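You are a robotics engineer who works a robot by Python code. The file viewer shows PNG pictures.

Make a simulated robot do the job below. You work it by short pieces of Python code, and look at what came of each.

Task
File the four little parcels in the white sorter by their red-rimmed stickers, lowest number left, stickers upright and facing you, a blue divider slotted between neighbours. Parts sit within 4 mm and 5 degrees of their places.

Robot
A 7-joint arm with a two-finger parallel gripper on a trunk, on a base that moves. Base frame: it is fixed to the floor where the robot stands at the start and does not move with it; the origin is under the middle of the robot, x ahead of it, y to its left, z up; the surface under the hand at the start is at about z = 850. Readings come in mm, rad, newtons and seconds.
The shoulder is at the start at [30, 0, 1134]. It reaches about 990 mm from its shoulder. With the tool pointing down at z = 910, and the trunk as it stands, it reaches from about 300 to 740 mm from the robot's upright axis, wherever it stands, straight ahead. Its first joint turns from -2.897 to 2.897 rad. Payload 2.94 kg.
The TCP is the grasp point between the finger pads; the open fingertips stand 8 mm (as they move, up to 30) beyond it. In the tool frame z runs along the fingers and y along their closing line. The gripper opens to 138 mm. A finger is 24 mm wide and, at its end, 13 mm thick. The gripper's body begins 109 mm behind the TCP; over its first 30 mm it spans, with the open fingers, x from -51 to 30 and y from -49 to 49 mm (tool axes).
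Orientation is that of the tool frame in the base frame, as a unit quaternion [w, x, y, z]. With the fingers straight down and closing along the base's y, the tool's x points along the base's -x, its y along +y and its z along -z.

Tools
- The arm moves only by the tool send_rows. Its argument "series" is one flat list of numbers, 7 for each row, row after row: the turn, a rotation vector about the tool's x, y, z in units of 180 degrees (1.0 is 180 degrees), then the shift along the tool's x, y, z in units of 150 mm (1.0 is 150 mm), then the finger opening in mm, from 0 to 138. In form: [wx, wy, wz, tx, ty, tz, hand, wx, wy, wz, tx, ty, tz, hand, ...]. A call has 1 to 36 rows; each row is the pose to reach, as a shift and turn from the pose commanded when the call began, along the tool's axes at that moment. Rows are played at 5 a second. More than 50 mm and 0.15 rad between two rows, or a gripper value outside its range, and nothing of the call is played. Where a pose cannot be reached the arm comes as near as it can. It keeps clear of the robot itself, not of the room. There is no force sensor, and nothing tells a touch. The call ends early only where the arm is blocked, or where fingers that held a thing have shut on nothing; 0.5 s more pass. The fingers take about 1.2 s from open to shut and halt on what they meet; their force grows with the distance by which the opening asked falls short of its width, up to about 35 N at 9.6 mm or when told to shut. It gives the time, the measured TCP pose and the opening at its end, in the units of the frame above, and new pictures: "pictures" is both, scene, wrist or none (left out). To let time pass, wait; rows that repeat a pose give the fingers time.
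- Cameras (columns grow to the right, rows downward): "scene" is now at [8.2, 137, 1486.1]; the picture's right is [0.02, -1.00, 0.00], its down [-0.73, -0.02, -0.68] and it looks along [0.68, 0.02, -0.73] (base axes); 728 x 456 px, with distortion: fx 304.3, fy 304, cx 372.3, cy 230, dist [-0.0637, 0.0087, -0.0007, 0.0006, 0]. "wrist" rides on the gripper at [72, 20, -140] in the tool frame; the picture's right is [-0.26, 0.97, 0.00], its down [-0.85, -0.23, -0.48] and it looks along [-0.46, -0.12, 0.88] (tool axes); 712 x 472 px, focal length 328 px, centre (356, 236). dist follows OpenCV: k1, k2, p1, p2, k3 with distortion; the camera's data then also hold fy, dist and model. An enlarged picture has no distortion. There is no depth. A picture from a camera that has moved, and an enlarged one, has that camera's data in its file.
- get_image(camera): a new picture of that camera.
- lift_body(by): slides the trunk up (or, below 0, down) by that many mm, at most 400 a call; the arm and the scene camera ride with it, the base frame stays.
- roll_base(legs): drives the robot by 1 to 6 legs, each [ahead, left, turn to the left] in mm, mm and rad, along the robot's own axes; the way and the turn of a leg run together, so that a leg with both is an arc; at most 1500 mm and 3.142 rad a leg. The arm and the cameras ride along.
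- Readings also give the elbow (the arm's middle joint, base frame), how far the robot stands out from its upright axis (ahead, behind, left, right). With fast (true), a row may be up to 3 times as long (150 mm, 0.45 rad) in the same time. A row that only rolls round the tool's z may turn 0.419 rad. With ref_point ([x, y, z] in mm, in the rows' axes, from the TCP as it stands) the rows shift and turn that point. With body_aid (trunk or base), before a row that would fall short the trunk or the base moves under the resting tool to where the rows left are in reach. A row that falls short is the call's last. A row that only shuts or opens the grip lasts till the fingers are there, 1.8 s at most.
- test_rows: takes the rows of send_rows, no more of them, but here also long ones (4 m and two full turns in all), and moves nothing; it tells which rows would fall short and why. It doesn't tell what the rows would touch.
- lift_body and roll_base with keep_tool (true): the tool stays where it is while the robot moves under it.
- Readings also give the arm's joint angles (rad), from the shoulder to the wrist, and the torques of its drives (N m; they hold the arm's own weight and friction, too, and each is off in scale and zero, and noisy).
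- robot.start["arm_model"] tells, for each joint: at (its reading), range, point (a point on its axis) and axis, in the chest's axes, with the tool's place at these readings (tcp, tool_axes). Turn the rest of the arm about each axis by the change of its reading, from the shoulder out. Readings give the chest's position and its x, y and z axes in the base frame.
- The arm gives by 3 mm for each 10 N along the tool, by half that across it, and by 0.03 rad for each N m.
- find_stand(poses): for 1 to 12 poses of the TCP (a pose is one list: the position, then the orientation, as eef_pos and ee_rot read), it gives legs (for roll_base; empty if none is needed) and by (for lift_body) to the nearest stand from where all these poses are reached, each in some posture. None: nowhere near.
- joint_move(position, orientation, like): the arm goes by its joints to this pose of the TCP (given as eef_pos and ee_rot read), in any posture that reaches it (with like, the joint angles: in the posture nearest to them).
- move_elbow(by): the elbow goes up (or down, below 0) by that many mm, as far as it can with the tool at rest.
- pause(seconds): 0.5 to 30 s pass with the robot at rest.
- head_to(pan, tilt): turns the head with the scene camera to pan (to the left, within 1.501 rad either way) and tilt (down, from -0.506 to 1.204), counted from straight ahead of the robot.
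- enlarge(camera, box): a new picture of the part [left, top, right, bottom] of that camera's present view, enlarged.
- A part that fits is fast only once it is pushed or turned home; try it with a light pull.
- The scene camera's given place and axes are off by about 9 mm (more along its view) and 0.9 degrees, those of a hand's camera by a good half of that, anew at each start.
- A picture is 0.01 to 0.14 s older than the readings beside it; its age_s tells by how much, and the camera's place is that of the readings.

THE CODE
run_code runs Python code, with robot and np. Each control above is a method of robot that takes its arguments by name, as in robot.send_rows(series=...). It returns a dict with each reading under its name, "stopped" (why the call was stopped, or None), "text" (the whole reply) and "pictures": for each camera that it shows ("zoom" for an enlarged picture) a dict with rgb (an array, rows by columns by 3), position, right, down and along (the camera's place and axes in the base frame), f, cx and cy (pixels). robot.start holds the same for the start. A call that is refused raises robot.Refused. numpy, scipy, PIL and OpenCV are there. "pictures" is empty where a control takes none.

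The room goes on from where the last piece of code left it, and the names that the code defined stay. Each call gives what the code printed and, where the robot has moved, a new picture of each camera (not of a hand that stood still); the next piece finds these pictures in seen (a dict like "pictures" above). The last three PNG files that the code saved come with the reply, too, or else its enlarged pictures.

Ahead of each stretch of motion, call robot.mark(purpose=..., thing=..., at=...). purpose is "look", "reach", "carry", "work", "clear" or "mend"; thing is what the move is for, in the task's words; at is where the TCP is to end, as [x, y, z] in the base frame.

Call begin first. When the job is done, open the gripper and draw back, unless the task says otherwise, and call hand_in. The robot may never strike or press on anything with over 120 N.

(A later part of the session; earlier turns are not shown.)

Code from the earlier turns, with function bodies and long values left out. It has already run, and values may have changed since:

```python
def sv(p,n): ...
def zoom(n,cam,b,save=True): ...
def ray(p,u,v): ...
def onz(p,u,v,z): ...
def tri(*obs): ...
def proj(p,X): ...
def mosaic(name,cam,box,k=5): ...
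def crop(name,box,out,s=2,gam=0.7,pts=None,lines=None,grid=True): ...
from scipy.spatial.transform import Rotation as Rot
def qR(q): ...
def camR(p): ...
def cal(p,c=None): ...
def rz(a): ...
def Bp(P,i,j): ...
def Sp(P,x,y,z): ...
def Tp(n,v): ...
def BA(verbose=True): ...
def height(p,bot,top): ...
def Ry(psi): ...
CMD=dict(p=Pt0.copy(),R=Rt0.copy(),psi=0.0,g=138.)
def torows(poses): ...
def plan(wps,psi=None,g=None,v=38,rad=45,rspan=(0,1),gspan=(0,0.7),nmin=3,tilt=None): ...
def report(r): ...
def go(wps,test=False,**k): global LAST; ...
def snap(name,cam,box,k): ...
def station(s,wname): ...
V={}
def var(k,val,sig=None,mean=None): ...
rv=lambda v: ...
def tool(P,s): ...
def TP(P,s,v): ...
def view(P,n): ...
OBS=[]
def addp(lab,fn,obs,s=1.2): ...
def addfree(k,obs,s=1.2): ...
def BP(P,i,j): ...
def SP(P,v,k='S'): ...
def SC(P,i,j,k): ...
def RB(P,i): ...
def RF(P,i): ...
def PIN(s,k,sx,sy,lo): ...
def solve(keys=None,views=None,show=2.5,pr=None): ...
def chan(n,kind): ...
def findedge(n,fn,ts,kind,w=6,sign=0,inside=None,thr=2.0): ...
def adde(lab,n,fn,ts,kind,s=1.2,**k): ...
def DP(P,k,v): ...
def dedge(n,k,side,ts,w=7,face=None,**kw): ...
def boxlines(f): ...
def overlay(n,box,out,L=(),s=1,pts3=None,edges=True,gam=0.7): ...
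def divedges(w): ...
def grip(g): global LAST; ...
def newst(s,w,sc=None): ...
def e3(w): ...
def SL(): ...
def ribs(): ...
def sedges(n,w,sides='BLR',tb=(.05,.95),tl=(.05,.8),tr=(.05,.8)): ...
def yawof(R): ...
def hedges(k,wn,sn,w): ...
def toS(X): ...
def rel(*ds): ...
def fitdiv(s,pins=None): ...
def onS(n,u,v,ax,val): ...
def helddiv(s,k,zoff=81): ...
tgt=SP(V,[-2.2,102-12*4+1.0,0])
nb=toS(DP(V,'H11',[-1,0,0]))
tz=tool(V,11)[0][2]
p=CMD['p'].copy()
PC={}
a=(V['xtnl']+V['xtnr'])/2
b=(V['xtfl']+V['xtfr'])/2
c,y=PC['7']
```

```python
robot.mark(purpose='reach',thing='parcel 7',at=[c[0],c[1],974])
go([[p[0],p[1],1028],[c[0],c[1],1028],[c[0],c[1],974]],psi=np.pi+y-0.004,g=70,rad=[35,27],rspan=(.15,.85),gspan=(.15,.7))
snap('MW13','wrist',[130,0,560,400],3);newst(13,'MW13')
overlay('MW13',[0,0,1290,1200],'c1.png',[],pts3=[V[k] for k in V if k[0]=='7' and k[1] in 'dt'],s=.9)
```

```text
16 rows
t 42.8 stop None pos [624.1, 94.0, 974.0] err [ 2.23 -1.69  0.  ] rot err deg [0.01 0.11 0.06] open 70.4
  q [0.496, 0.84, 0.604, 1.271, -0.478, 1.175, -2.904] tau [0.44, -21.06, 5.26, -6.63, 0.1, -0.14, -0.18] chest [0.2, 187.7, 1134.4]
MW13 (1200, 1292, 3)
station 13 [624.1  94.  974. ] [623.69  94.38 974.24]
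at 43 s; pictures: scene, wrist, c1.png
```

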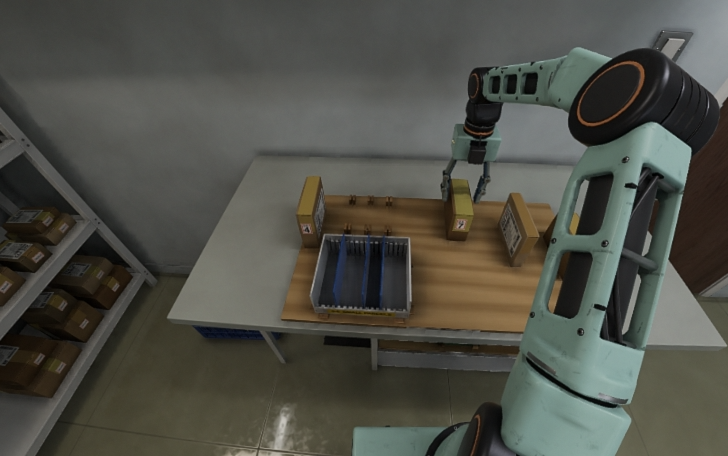

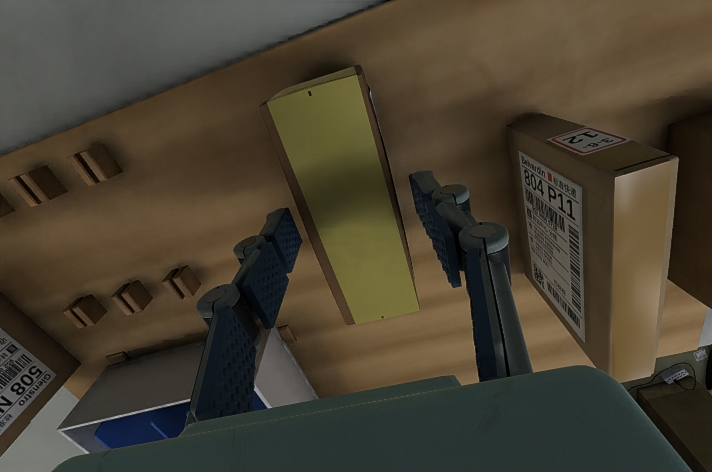

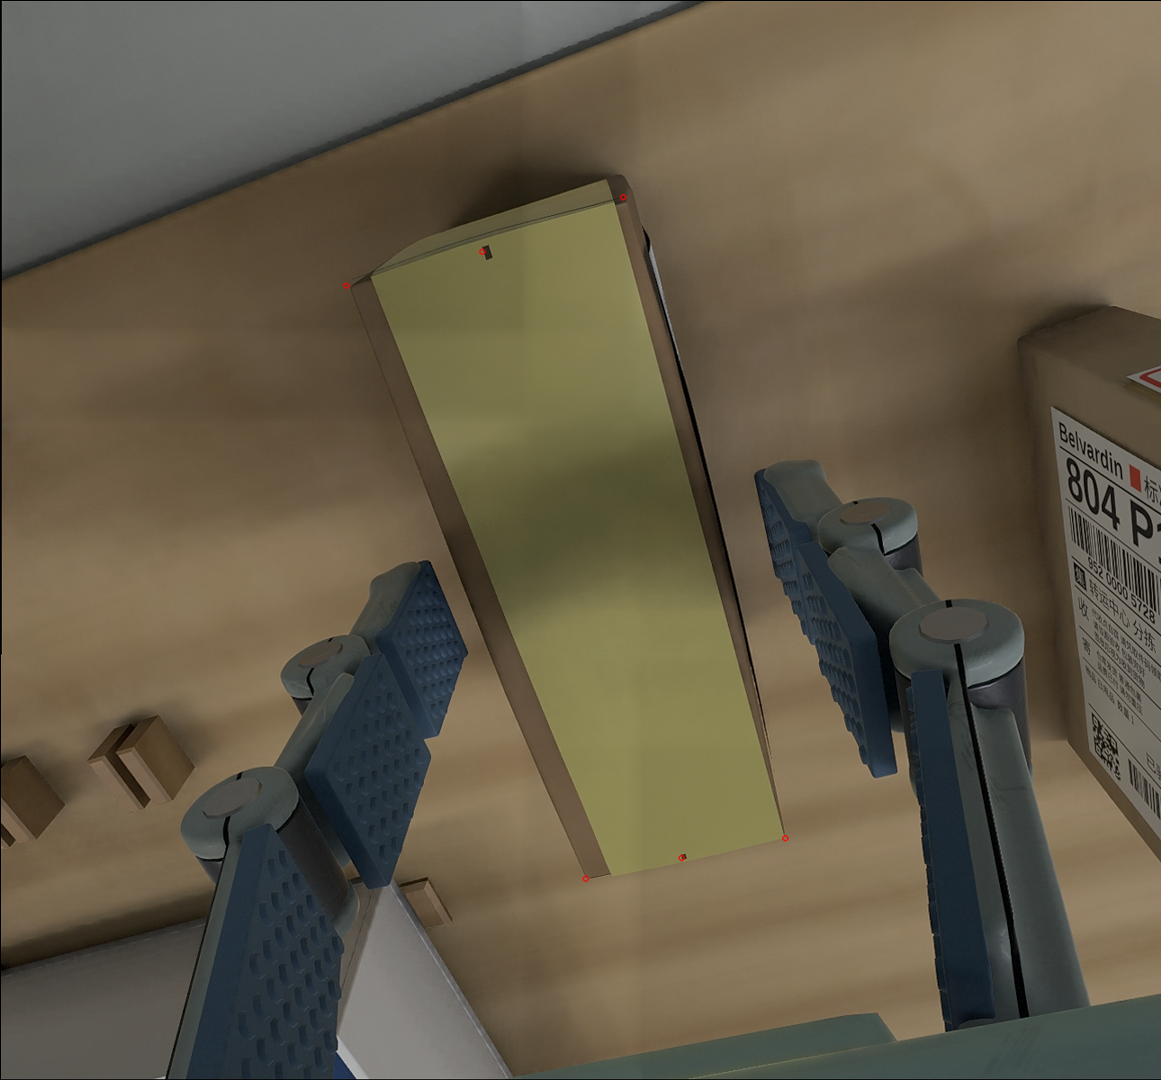

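```python
r=grip(40)
assert 45<r['opening']<54
tgt=SP(V,[2.2,24,0]);tgt[2]=1068
robot.mark(purpose='carry',thing='parcel 7',at=[tgt[0],tgt[1],979])
p=CMD['p']
go([[p[0],p[1],1086],[tgt[0],tgt[1],1086],tgt],psi=np.pi-0.064,rad=[70,18],rspan=(.15,.9),v=34)
snap('MW14','wrist',[130,0,600,400],3);snap('MS14','scene',[292,195,414,325],6);newst(14,'MW14','MS14')
def fitT(s,**k):
    wn='MW%d'%s
    for w in(10,5): sedges(wn,w,**k);solve(['T%d'%s],views=[wn,'MS%d'%s],show=3 if w==5 else None,pr=[])
    p,R=tool(V,s);print('tool',p,'in sorter',toS(p),'cmd',CMD['p'],np.degrees(Rot.from_matrix(R@CMD['R'].T).as_rotvec()))
overlay('MW14',[0,0,1410,1200],'c1.png',[],pts3=ribs()+[SC(V,i,j,1) for i in(-1,1) for j in(-1,1)])
overlay('MS14',[0,0,745,787],'c2.png',[],s=1.5)
```

```text
t 43.6 stop None pos [624.1, 94.5, 974.2] err [ 2.23 -1.19  0.2 ] rot err deg [0.01 0.11 0.17] open 52.8
  q [0.496, 0.84, 0.606, 1.271, -0.476, 1.175, -2.906] tau [-0.48, -20.96, 4.51, -7.14, -0.11, 0.04, -0.09] chest [0.2, 187.8, 1134.4]
16 rows
t 47.2 stop None pos [424.0, 368.5, 1068.8] err [-0.48 -1.36  0.8 ] rot err deg [0.   0.11 0.34] open 52.8
  q [0.271, 0.305, 0.836, 1.852, -0.251, 1.096, -2.424] tau [-0.6, -11.47, 3.26, -8.08, -0.04, 0.03, -0.08] chest [0.2, 187.8, 1134.4]
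MW14 (1200, 1412, 3)
MS14 (788, 746, 3)
station 14 [ 424.   368.5 1068.8] [ 425.05  369.77 1069.04]
at 47 s; pictures: scene, wrist, c1.png, c2.png
```

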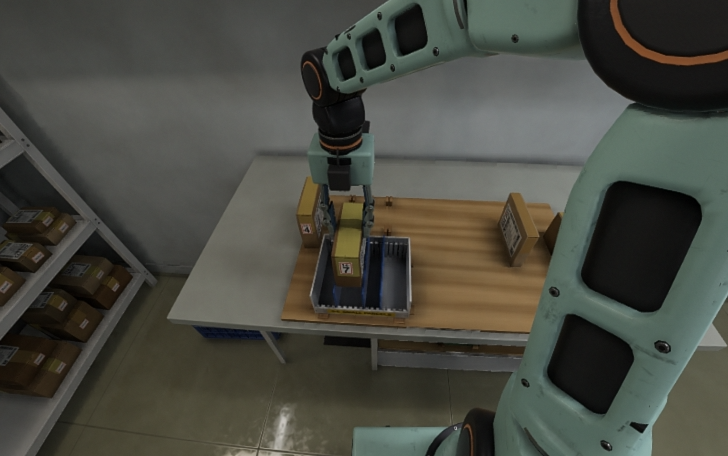

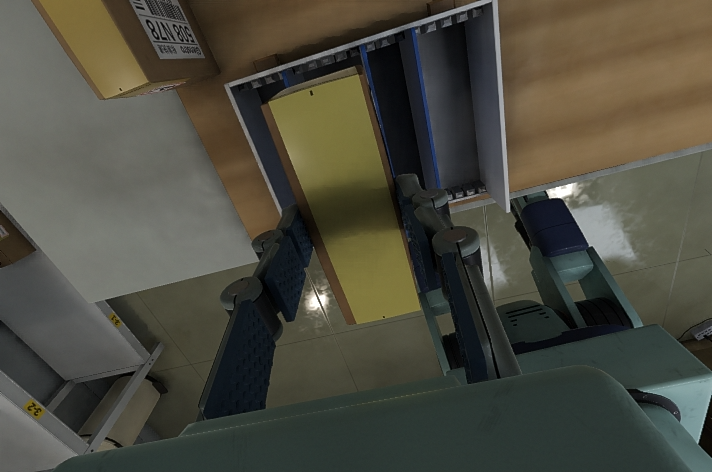

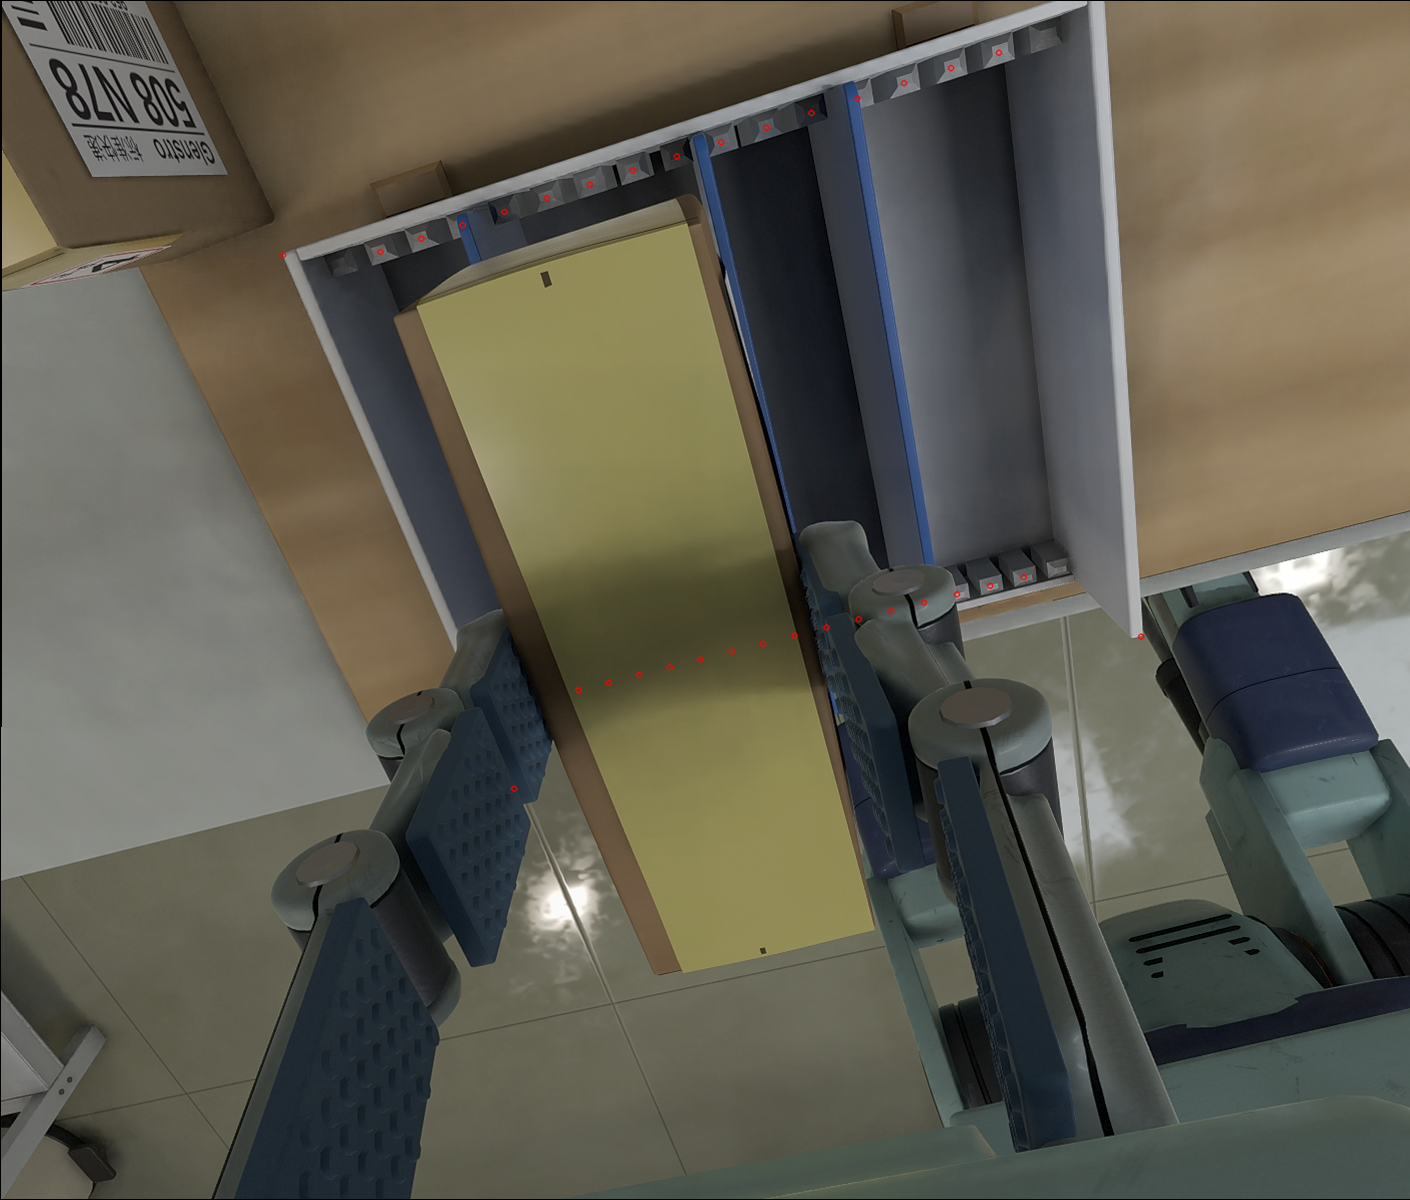

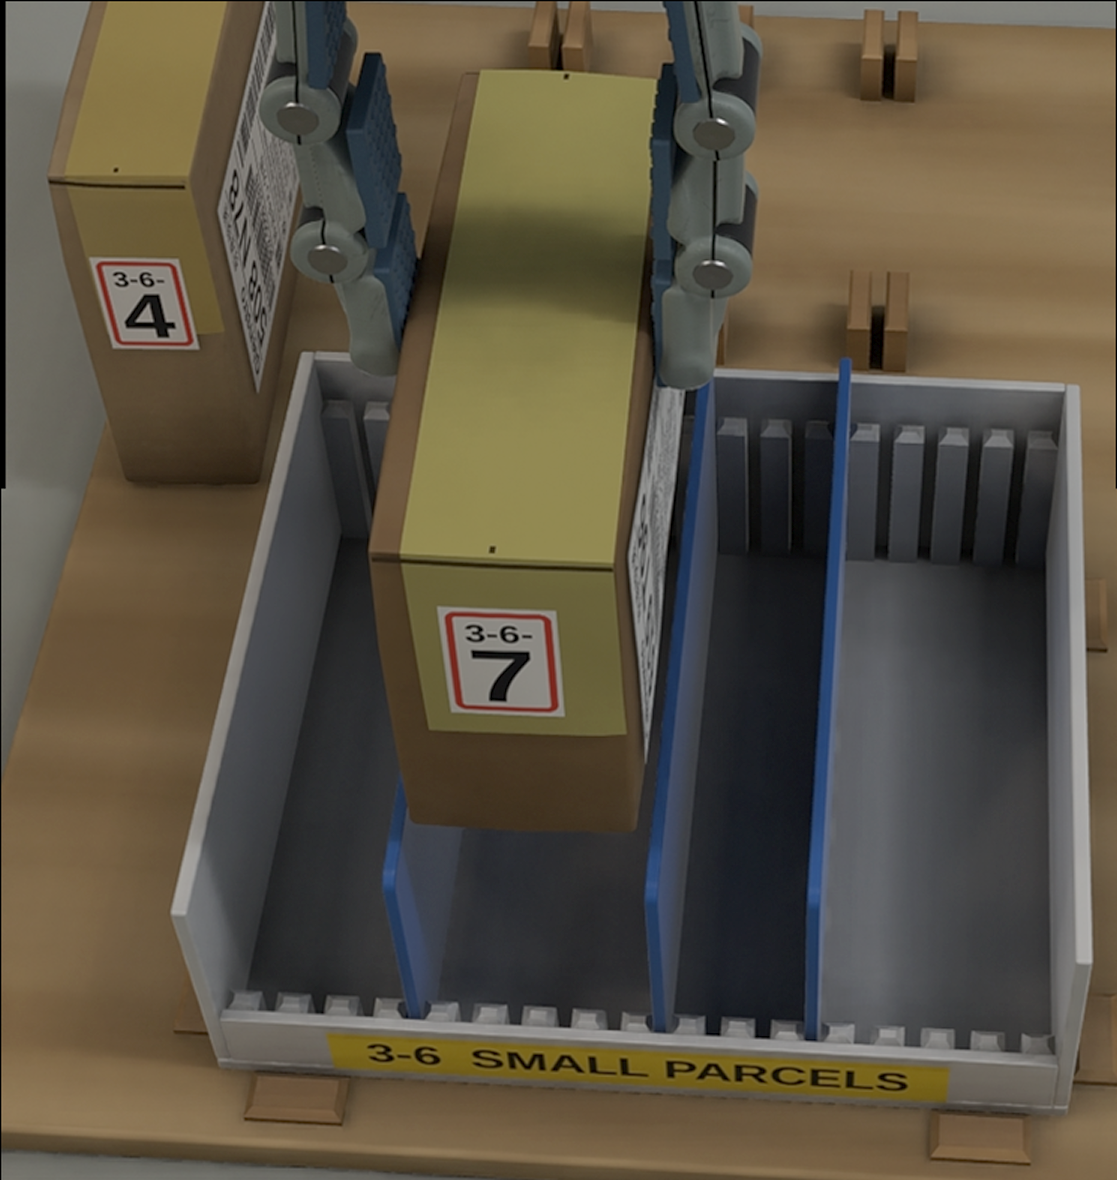

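```python
fitT(14)
def T2(s,w,sc,k=1.5): 
    X,e=tri((view(V,'MW%d'%s),*w),(view(V,'MS%d'%s),sc[0]/k,sc[1]/k));return toS(X),e
print('dot far',T2(14,(546,279),(566,76)),'near',T2(14,(763,951),(492,550)))
print('tnl',T2(14,(655,974),(370,556)),'tnr',T2(14,(875,929),(615,567)),'tfl',T2(14,(394,318),(463,73)))
print('bottom near',onS('MS14',411/1.5,823/1.5,2,95.5),onS('MS14',636/1.5,831/1.5,2,95.5))
for nme,q in dict(d4n=(390,872),d9n=(652,890),d12n=(814,898),d12f=(846,360)).items(): print(nme,onS('MS14',q[0]/1.5,q[1]/1.5,2,87))
for nme,q in dict(d4f=(463,219),d9f=(699,139),d12f=(850,88)).items(): print(nme,onS('MW14',*q,2,87))
```

```text
tool [ 423.99  369.34 1068.24] in sorter [  1.74  23.46 209.32] cmd [ 424.48  369.86 1068.  ] [0.02 0.12 0.25]
dot far (array([ 68.17,  23.48, 195.58]), [0.1, 0.1]) near (array([-69.96,  23.13, 195.18]), [0.1, 0.1])
tnl (array([-71.47,  47.68, 193.48]), [0.2, 0.2]) tnr (array([-71.78,  -1.23, 193.78]), [0.2, 0.2]) tfl (array([ 69.19,  47.79, 194.38]), [0.1, 0.1])
bottom near [-71.83  48.91  95.5 ] [-70.88  -1.8   95.5 ]
d4n [-79.59  53.38  87.  ]
d9n [-80.65  -5.97  87.  ]
d12n [-80.5  -42.25  87.  ]
d12f [ 80.38 -42.98  87.  ]
d4f [80.31 53.95 87.  ]
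d9f [80.99 -5.9  87.  ]
d12f [ 81.37 -42.14  87.  ]
at 47 s; pictures: none, as the robot has not moved
```

```python
go(rel([.6,.5,-4],[.6,.5,-89.3]),psi=CMD['psi']-0.002,rspan=(0,.1),v=13,rad=3)
```

```text
10 rows
t 49.5 stop None pos [423.6, 370.1, 979.3] err [-1.51 -0.22  0.6 ] rot err deg [0.   0.11 0.46] open 52.8
  q [0.188, 0.44, 0.759, 1.97, -0.387, 0.883, -2.309] tau [0.2, -13.18, 3.75, -6.15, -0.13, -0.01, -0.13] chest [0.2, 187.8, 1134.5]
at 50 s; pictures: scene, wrist
```

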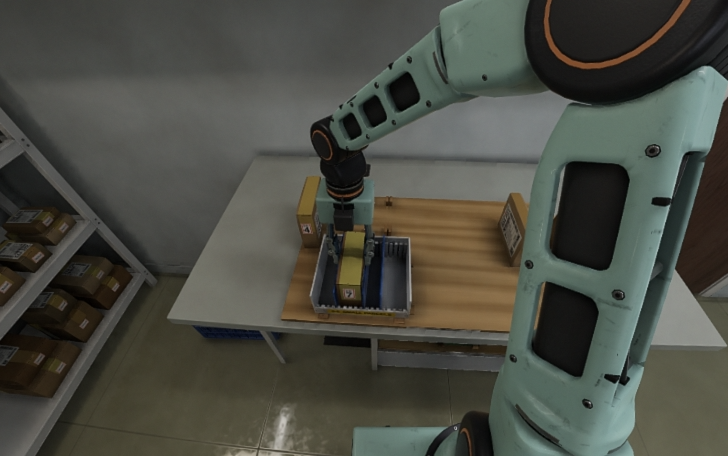

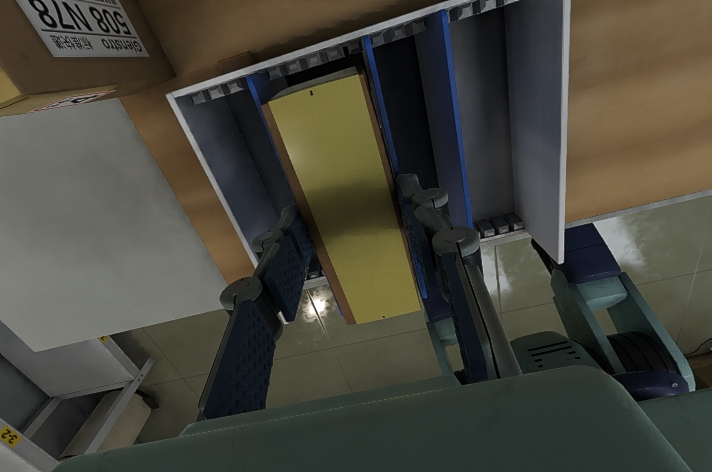

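```python
p=CMD['p'].copy()
robot.mark(purpose='clear',thing='parcel 7',at=[p[0],p[1],1020])
grip(70)
c,y=PC['21']
robot.mark(purpose='reach',thing='parcel 21',at=[c[0],c[1],973])
kw=dict(psi=y-0.004,rad=[35,35],rspan=(.07,.93))
w=[[p[0],p[1],1048],[c[0],c[1],1048],[c[0],c[1],973]]
t=robot.test_rows(series=torows(plan(w,**kw)[0]))['text'];print(t)
assert 'every row' in t
go(w,**kw)
snap('MW15','wrist',[130,0,712,400],3);newst(15,'MW15')
overlay('MW15',[0,0,1746,1200],'c1.png',[],pts3=[V[k] for k in V if k[:3] in('21d','21t') or k[:2]=='xt'],s=1)
```

```text
t 50.3 stop None pos [423.5, 370.7, 977.9] err [-1.61  0.38 -0.8 ] rot err deg [0.   0.11 0.46] open 69.9
  q [0.188, 0.442, 0.757, 1.97, -0.389, 0.88, -2.307] tau [0.01, -13.4, 4.0, -6.19, 0.04, -0.04, -0.15] chest [0.2, 187.8, 1134.4]
every row is in reach
28 rows
t 56.2 stop None pos [495.6, -165.7, 971.8] err [ 2.95 -1.56 -1.2 ] rot err deg [0.   0.23 0.11] open 69.9
  q [0.653, 0.714, 0.012, 1.365, -0.012, 1.065, -0.614] tau [0.01, -21.05, 1.33, -7.2, 0.05, -0.07, -0.18] chest [0.2, 187.8, 1133.8]
MW15 (1200, 1748, 3)
station 15 [ 495.6 -165.7  971.8] [ 494.06 -166.22  971.94]
at 56 s; pictures: scene, wrist, c1.png
```

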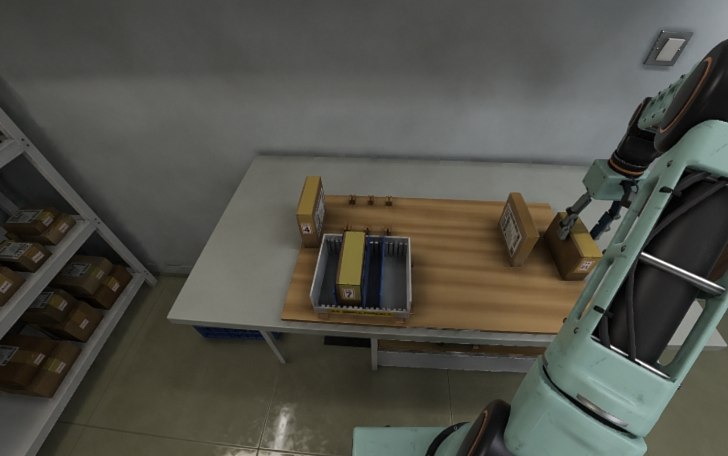

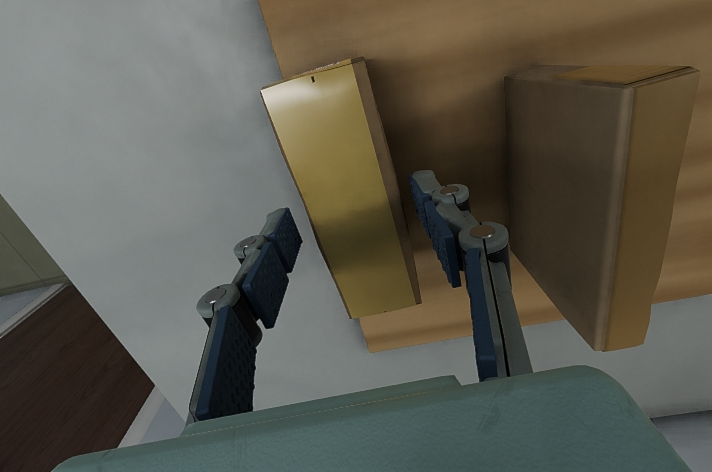

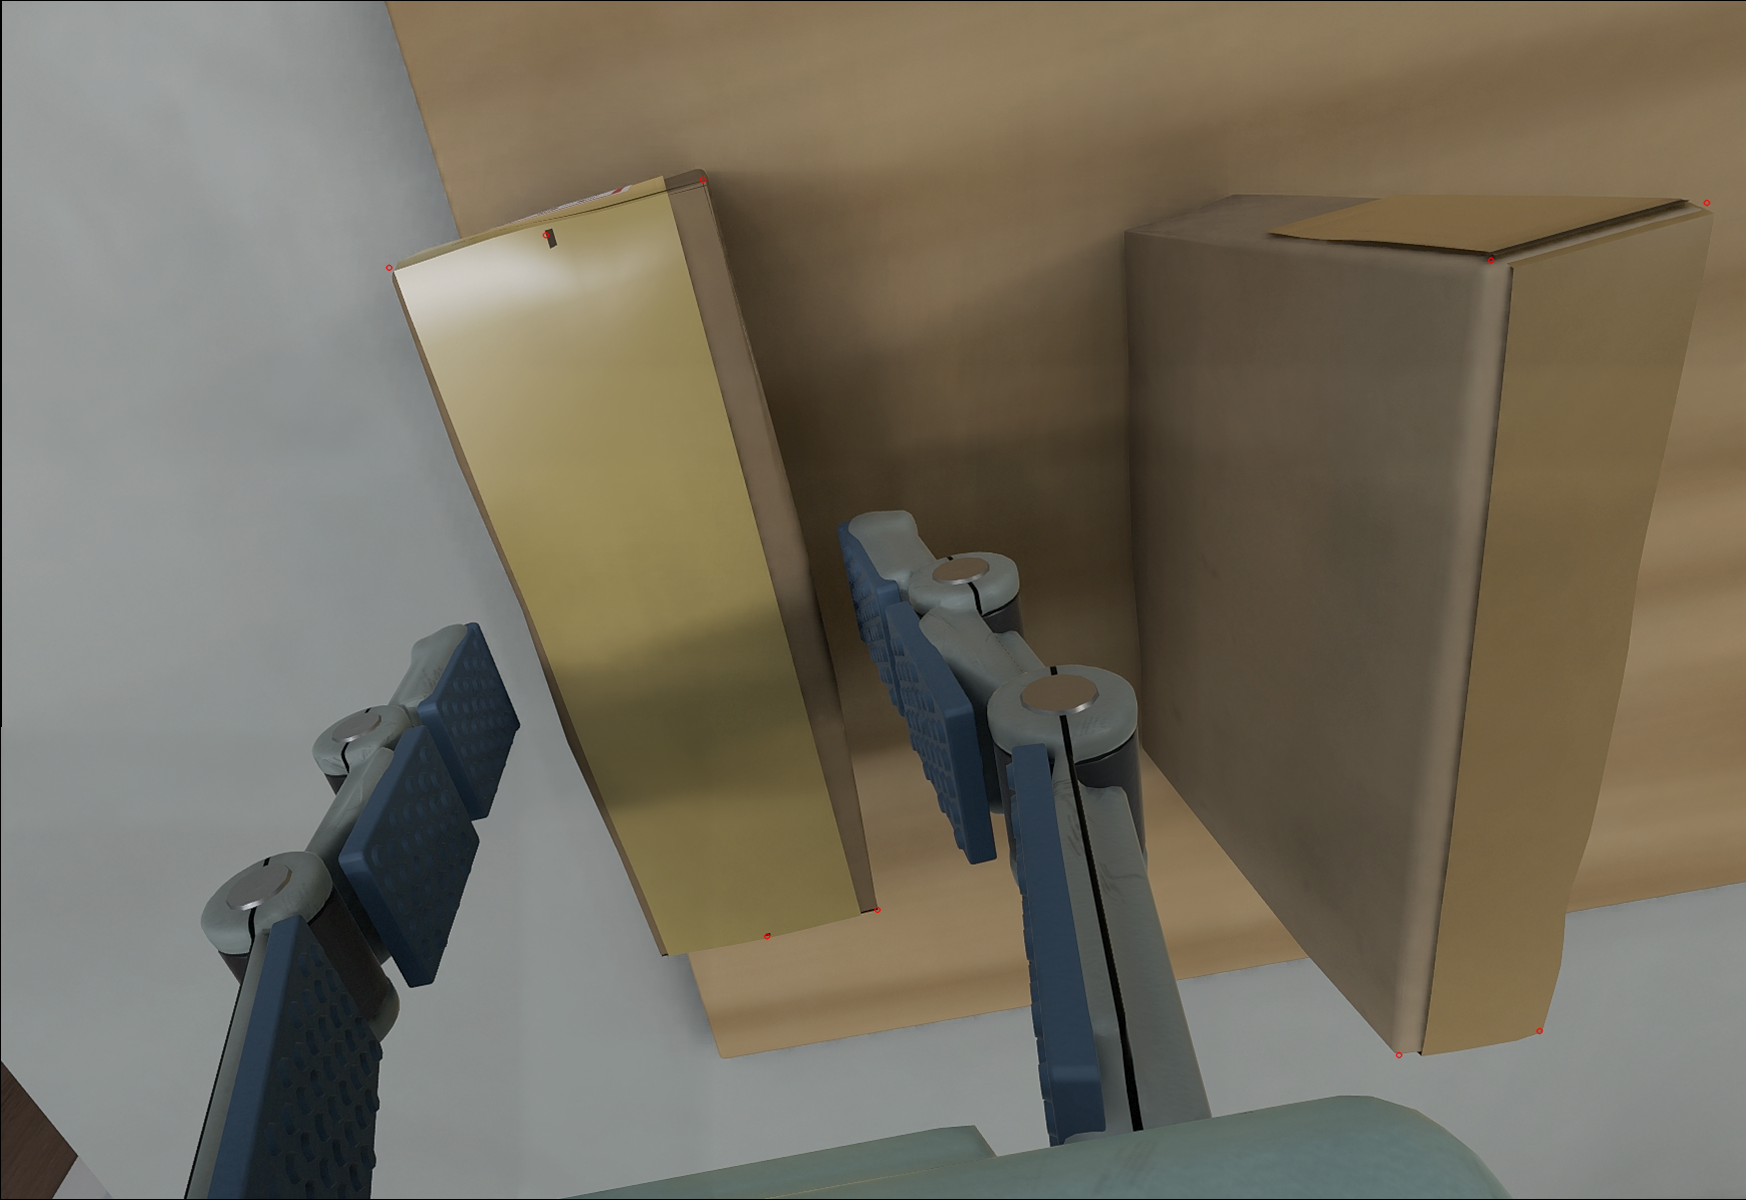

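```python
r=grip(39)
assert 44<r['opening']<55
tgt=SP(V,[2.5,-72.4,0]);tgt[2]=1066
robot.mark(purpose='carry',thing='parcel 21',at=[tgt[0],tgt[1],977])
p=CMD['p']
go([[p[0],p[1],1120],[tgt[0],tgt[1],1120],tgt],psi=-0.065,rad=[55,50],rspan=(.2,.9),v=36)
snap('MW16','wrist',[170,0,712,400],3);snap('MS16','scene',[322,195,444,325],6);newst(16,'MW16','MS16')
overlay('MW16',[0,0,1626,1200],'c1.png',[],pts3=ribs()+[SC(V,i,j,1) for i in(-1,1) for j in(-1,1)])
overlay('MS16',[0,0,745,787],'c2.png',[],s=1.5)
```

```text
t 57.2 stop None pos [495.7, -165.4, 972.0] err [ 3.05 -1.26 -1.  ] rot err deg [0.   0.23 0.11] open 52.7
  q [0.654, 0.714, 0.014, 1.363, -0.012, 1.066, -0.616] tau [0.63, -19.95, 0.82, -7.59, -0.21, -0.05, -0.14] chest [0.2, 187.9, 1133.8]
20 rows
t 61.4 stop None pos [418.2, 274.6, 1067.1] err [-0.68  0.98  1.1 ] rot err deg [ 0.23 -0.01  0.29] open 52.7
  q [0.051, 0.129, 0.291, 1.977, -0.038, 1.04, 0.314] tau [0.22, -12.38, 1.46, -7.87, 0.05, -0.05, -0.15] chest [0.3, 187.8, 1133.8]
MW16 (1200, 1628, 3)
MS16 (786, 744, 3)
station 16 [ 418.2  274.6 1067.1] [ 417.45  271.98 1066.81]
at 61 s; pictures: scene, wrist, c1.png, c2.png
```

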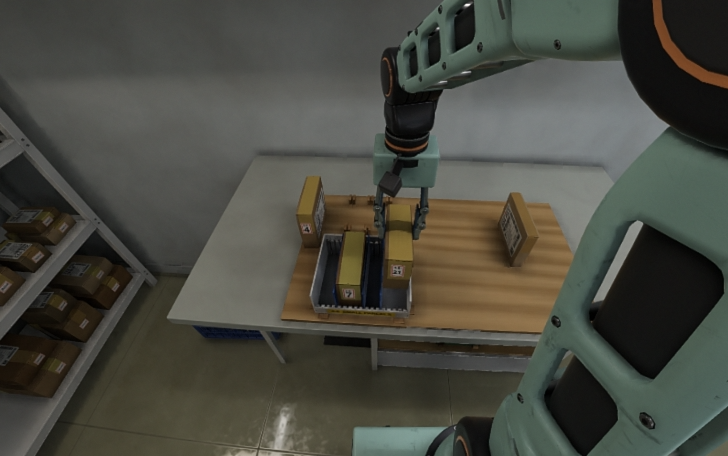

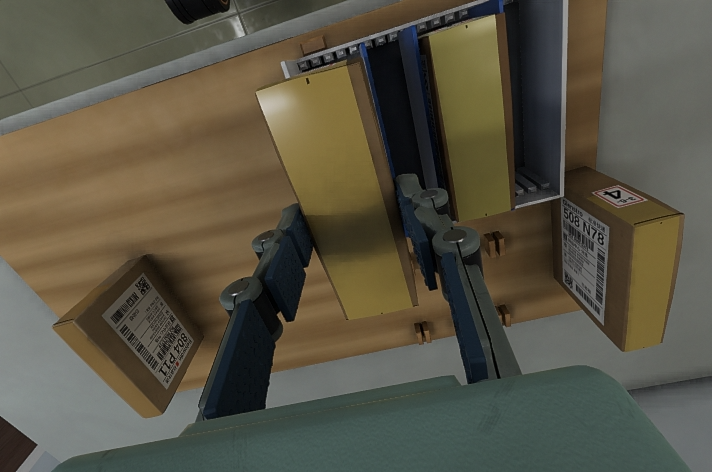

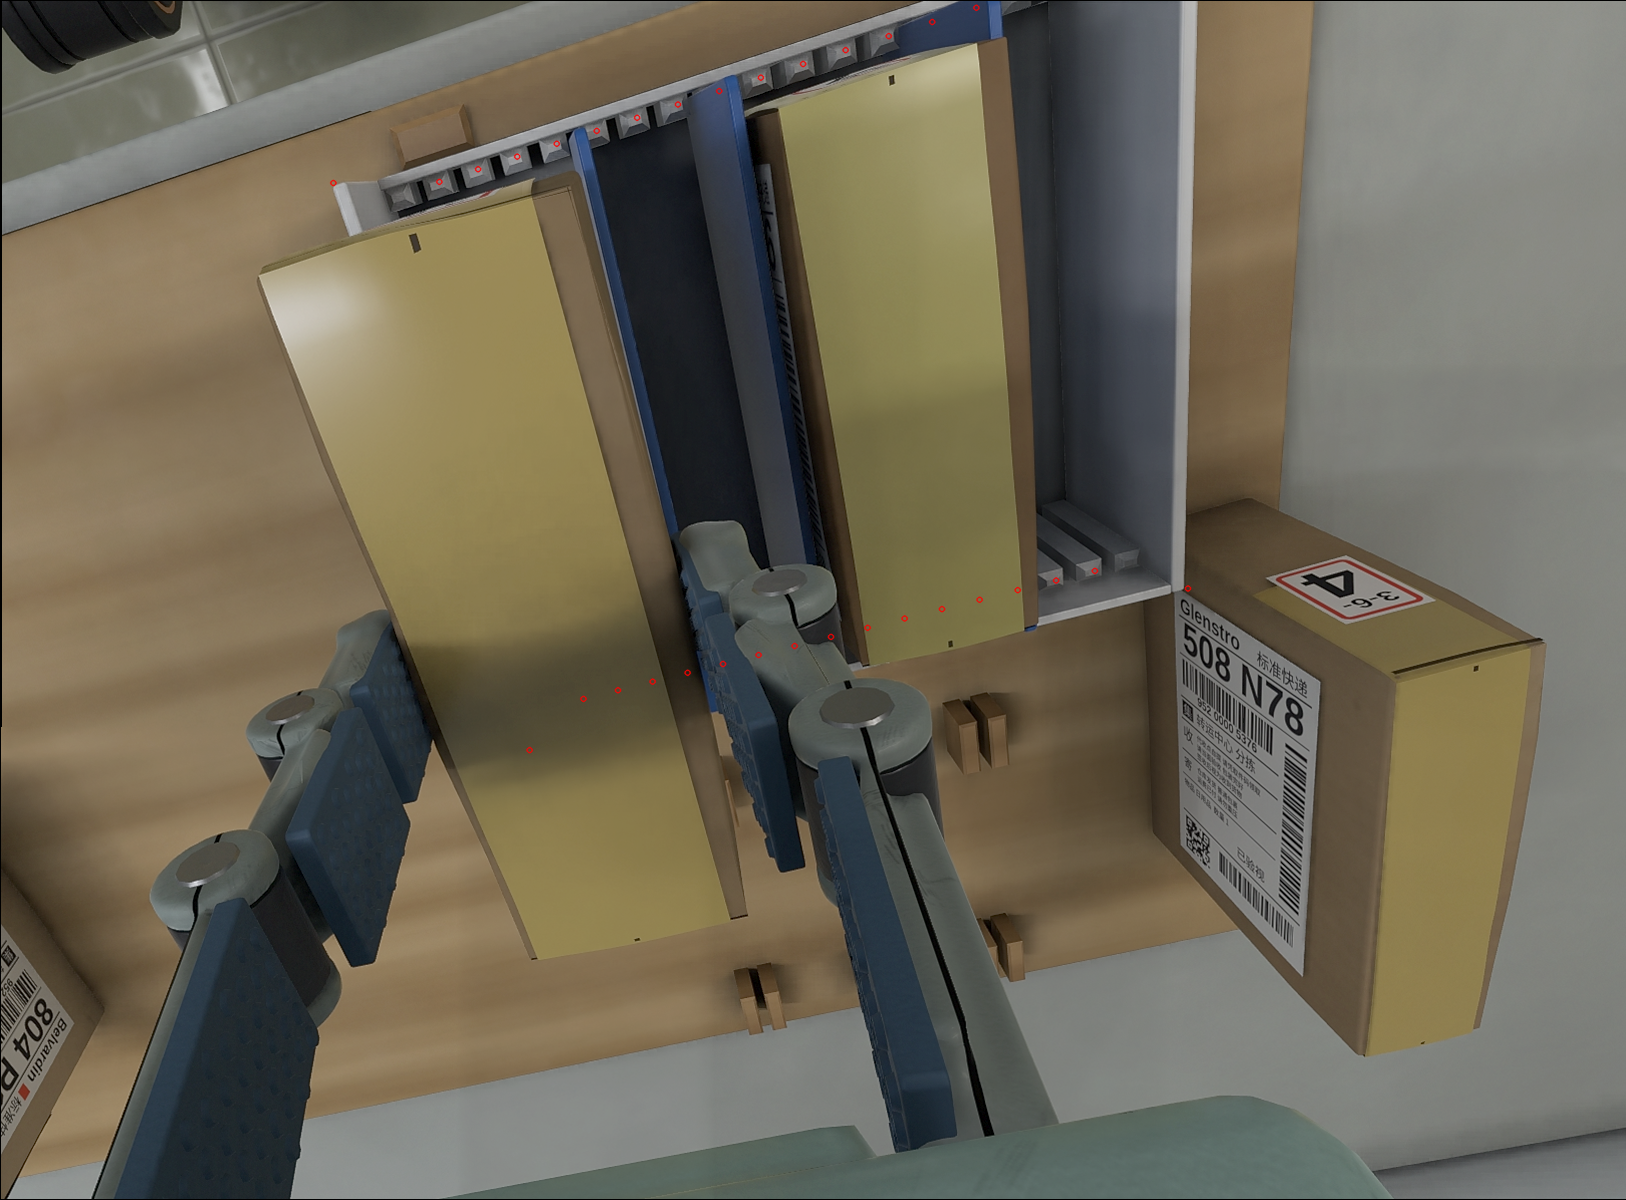

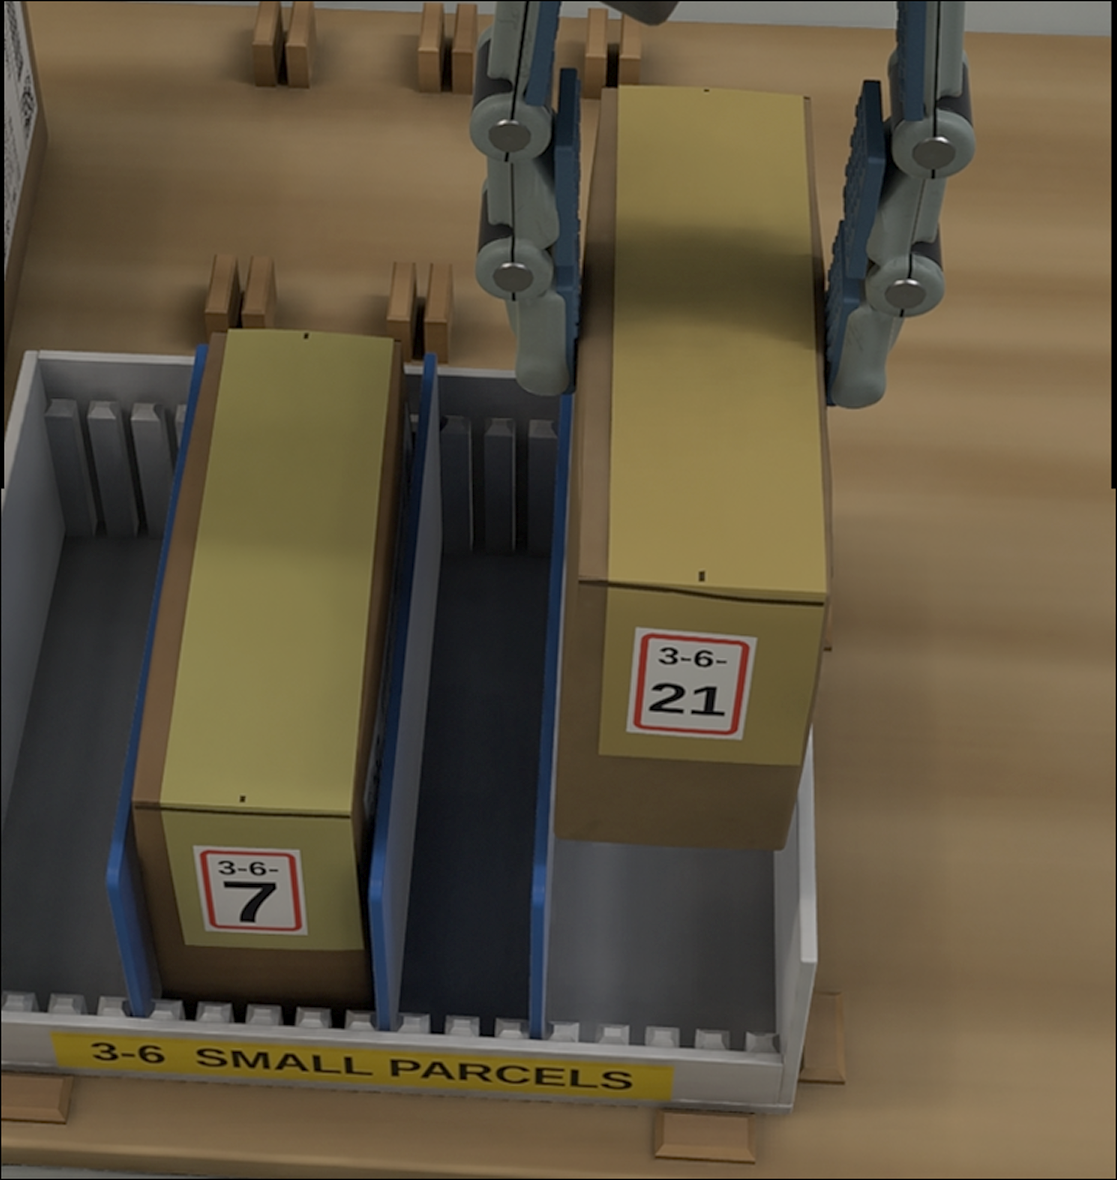

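```python
addfree('4dn',[('MW16',1476,668)]);addfree('4df',[('MW16',1422,1043)]);addfree('4lnt',[('MW16',1320,681)]);addfree('4lft',[('MW16',1304,976)])
addp('Snr',lambda P:SC(P,-1,-1,1),[('MW16',333,186)],2);addp('Sfl',lambda P:SC(P,1,1,1),[('MW16',1184,589)],2)
for i,(u,v) in {15:(438,183),13:(516,158),8:(758,79),6:(843,51)}.items(): addp('rf%d'%i,lambda P,i=i:RF(P,i),[('MW16',u,v)],2)
solve(['T16'],views=['MW16']);print(toS(tool(V,16)[0]),tool(V,16)[0])
print('dot far',T2(16,(637,940),(706,91)),'near',T2(16,(415,243),(702,576)))
print('tnl',T2(16,(573,190),(579,579)),'tnr',T2(16,(257,277),(827,596)),'tfl',T2(16,(747,916),(602,88)),'tfr',T2(16,(531,960),(810,97)))
print('bottom near',onS('MS16',555/1.5,838/1.5,2,95.5),onS('MS16',786/1.5,850/1.5,2,95.5),'wall inner',onS('MS16',802/1.5,961/1.5,2,75.2))
print('7 dots',T2(16,(951,644),(306,336)),T2(16,(892,80),(243,799)))
```

```text
4dn MW16 [3.35 0.07]
   4lft MW16 [-2.7  -0.06]
   Snr MW16 [ 0.35 -3.83]
   rf8 MW16 [-39.53  12.4 ]
   rf6 MW16 [-40.86  13.51]
T16 [-0.093   0.286   0.7881 -0.0005 -0.0007  0.0023] +- [0.395 0.387 0.441 0.002 0.002 0.001]
[  1.35 -72.52 208.82] [ 417.73  273.57 1067.74]
dot far (array([ 70.76, -72.74, 193.28]), [0.0, 0.0]) near (array([-70.09, -72.86, 194.28]), [0.0, 0.0])
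tnl (array([-70.47, -48.64, 191.88]), [0.1, 0.1]) tnr (array([-72.09, -97.53, 192.48]), [0.2, 0.2]) tfl (array([ 71.6 , -48.75, 192.28]), [0.0, 0.0]) tfr (array([ 71.33, -96.75, 191.98]), [0.1, 0.1])
bottom near [-70.1  -45.37  95.5 ] [-70.11 -96.77  95.5 ] wall inner [ -86.01 -101.67   75.2 ]
7 dots (array([ 67.51,  24.54, 106.38]), [0.1, 0.1]) (array([-70.42,  24.  , 105.48]), [0.1, 0.1])
at 61 s; pictures: none, as the robot has not moved
```

```python
OBS[:]=[o for o in OBS if not(o[2]=='MW16' and o[0] in('rf8','rf6'))]
go(rel([0,-.6,-4],[0,-.3,-89.6]),v=13,rad=3)
snap('MS17','scene',[322,205,444,325],6);crop('MS17',[0,0,745,727],'c1.png',s=1.4)
```

```text
10 rows
t 63.6 stop None pos [418.9, 273.0, 978.1] err [ 0.03 -0.32  1.7 ] rot err deg [ 0.34 -0.01  0.4 ] open 52.7
  q [0.026, 0.272, 0.272, 2.091, -0.094, 0.787, 0.36] tau [0.63, -11.52, 1.86, -6.22, -0.01, -0.28, -0.12] chest [-0.0, 187.8, 1133.8]
MS17 (726, 744, 3)
at 64 s; pictures: scene, wrist, c1.png
```

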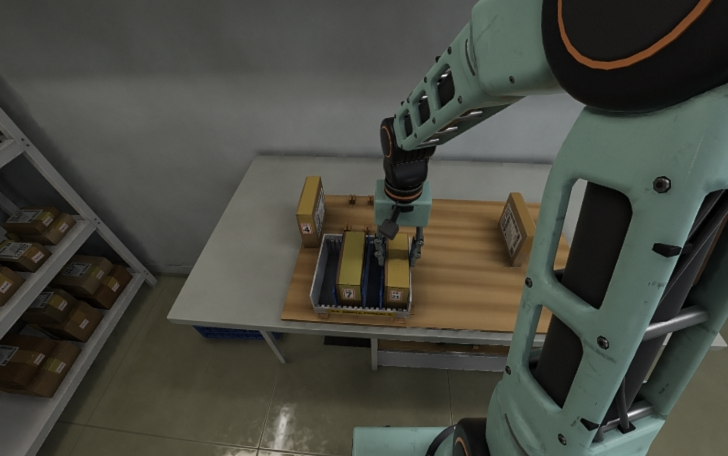

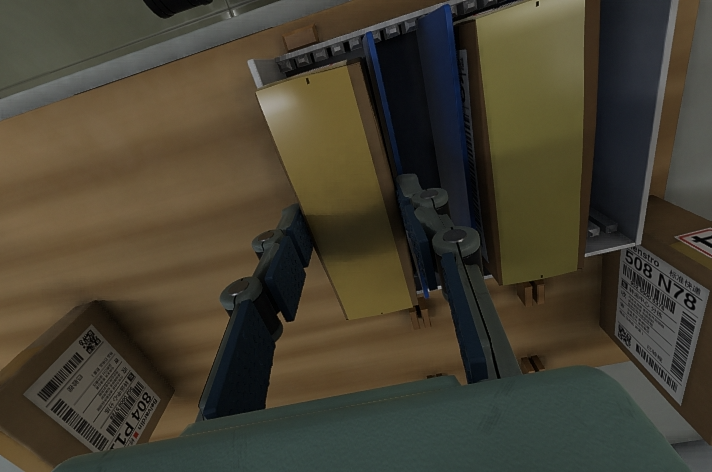

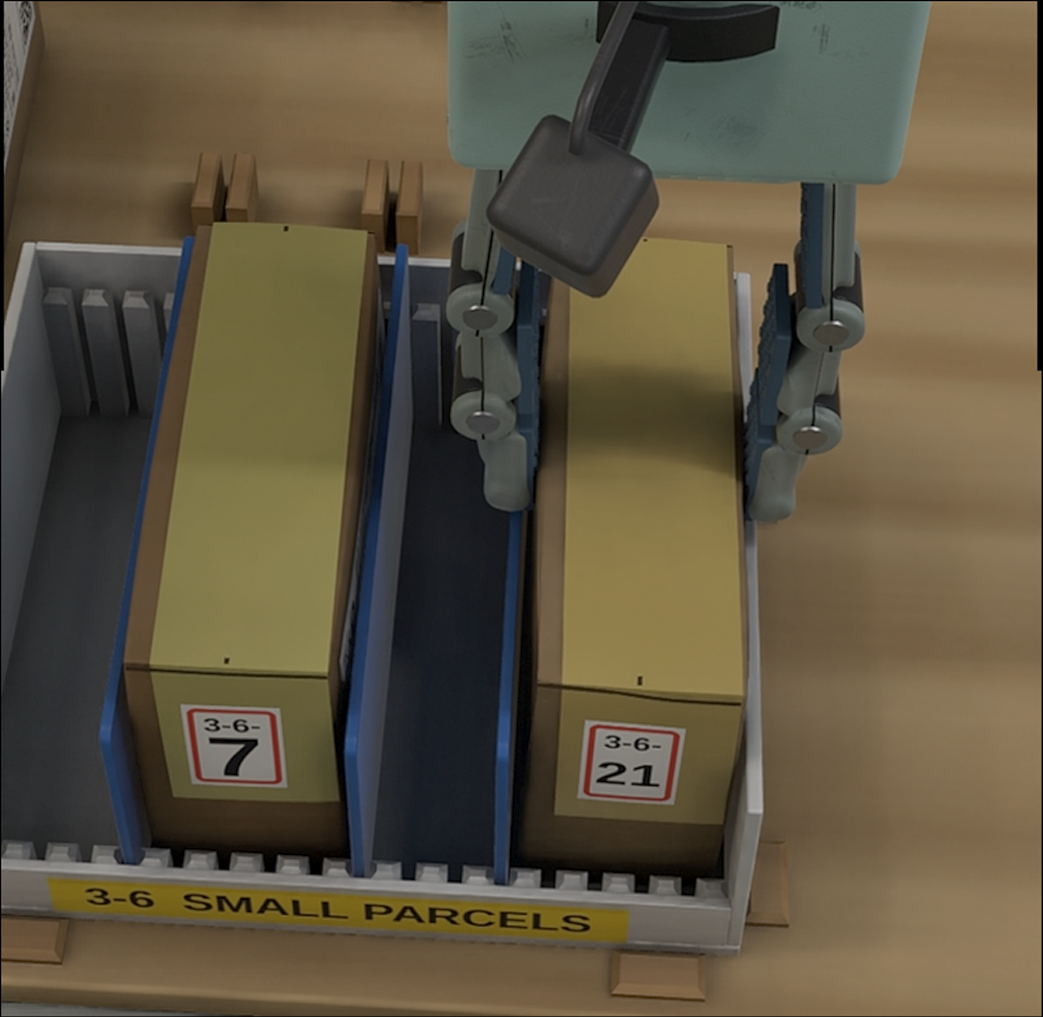

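```python
p=CMD['p'].copy()
robot.mark(purpose='clear',thing='parcel 21',at=[p[0],p[1],1015])
grip(68)
c,y=PC['12']
robot.mark(purpose='reach',thing='parcel 12',at=[c[0],c[1],994])
go([[p[0],p[1],1046],[c[0]-1,c[1]+.5,1046],[c[0]-1,c[1]+.5,994]],psi=y-0.004,g=50,rad=[35,26],rspan=(.15,.85),gspan=(.2,.7))
snap('MW18','wrist',[200,0,520,400],3);newst(18,'MW18')
overlay('MW18',[0,0,960,1200],'c1.png',[],pts3=[V[k] for k in V if k[:2]=='xt'],s=.9)
```

```text
t 64.4 stop None pos [420.3, 273.3, 977.6] err [ 1.43 -0.02  1.2 ] rot err deg [-0.12 -0.11  0.4 ] open 68.2
  q [0.019, 0.276, 0.269, 2.093, -0.103, 0.787, 0.37] tau [-0.34, -12.71, 1.82, -6.24, -0.01, 0.04, -0.08] chest [0.2, 187.8, 1133.7]
15 rows
t 67.9 stop None pos [535.0, -36.3, 993.0] err [ 0.54 -1.3  -1.  ] rot err deg [0.35 0.11 0.18] open 50.3
  q [0.494, 0.609, 0.113, 1.487, -0.07, 1.052, -0.328] tau [-0.16, -19.23, 1.75, -7.63, 0.05, 0.07, -0.08] chest [1.1, 186.9, 1134.7]
MW18 (1200, 962, 3)
station 18 [535.  -36.3 993. ] [533.93 -37.94 993.58]
at 68 s; pictures: scene, wrist, c1.png
```

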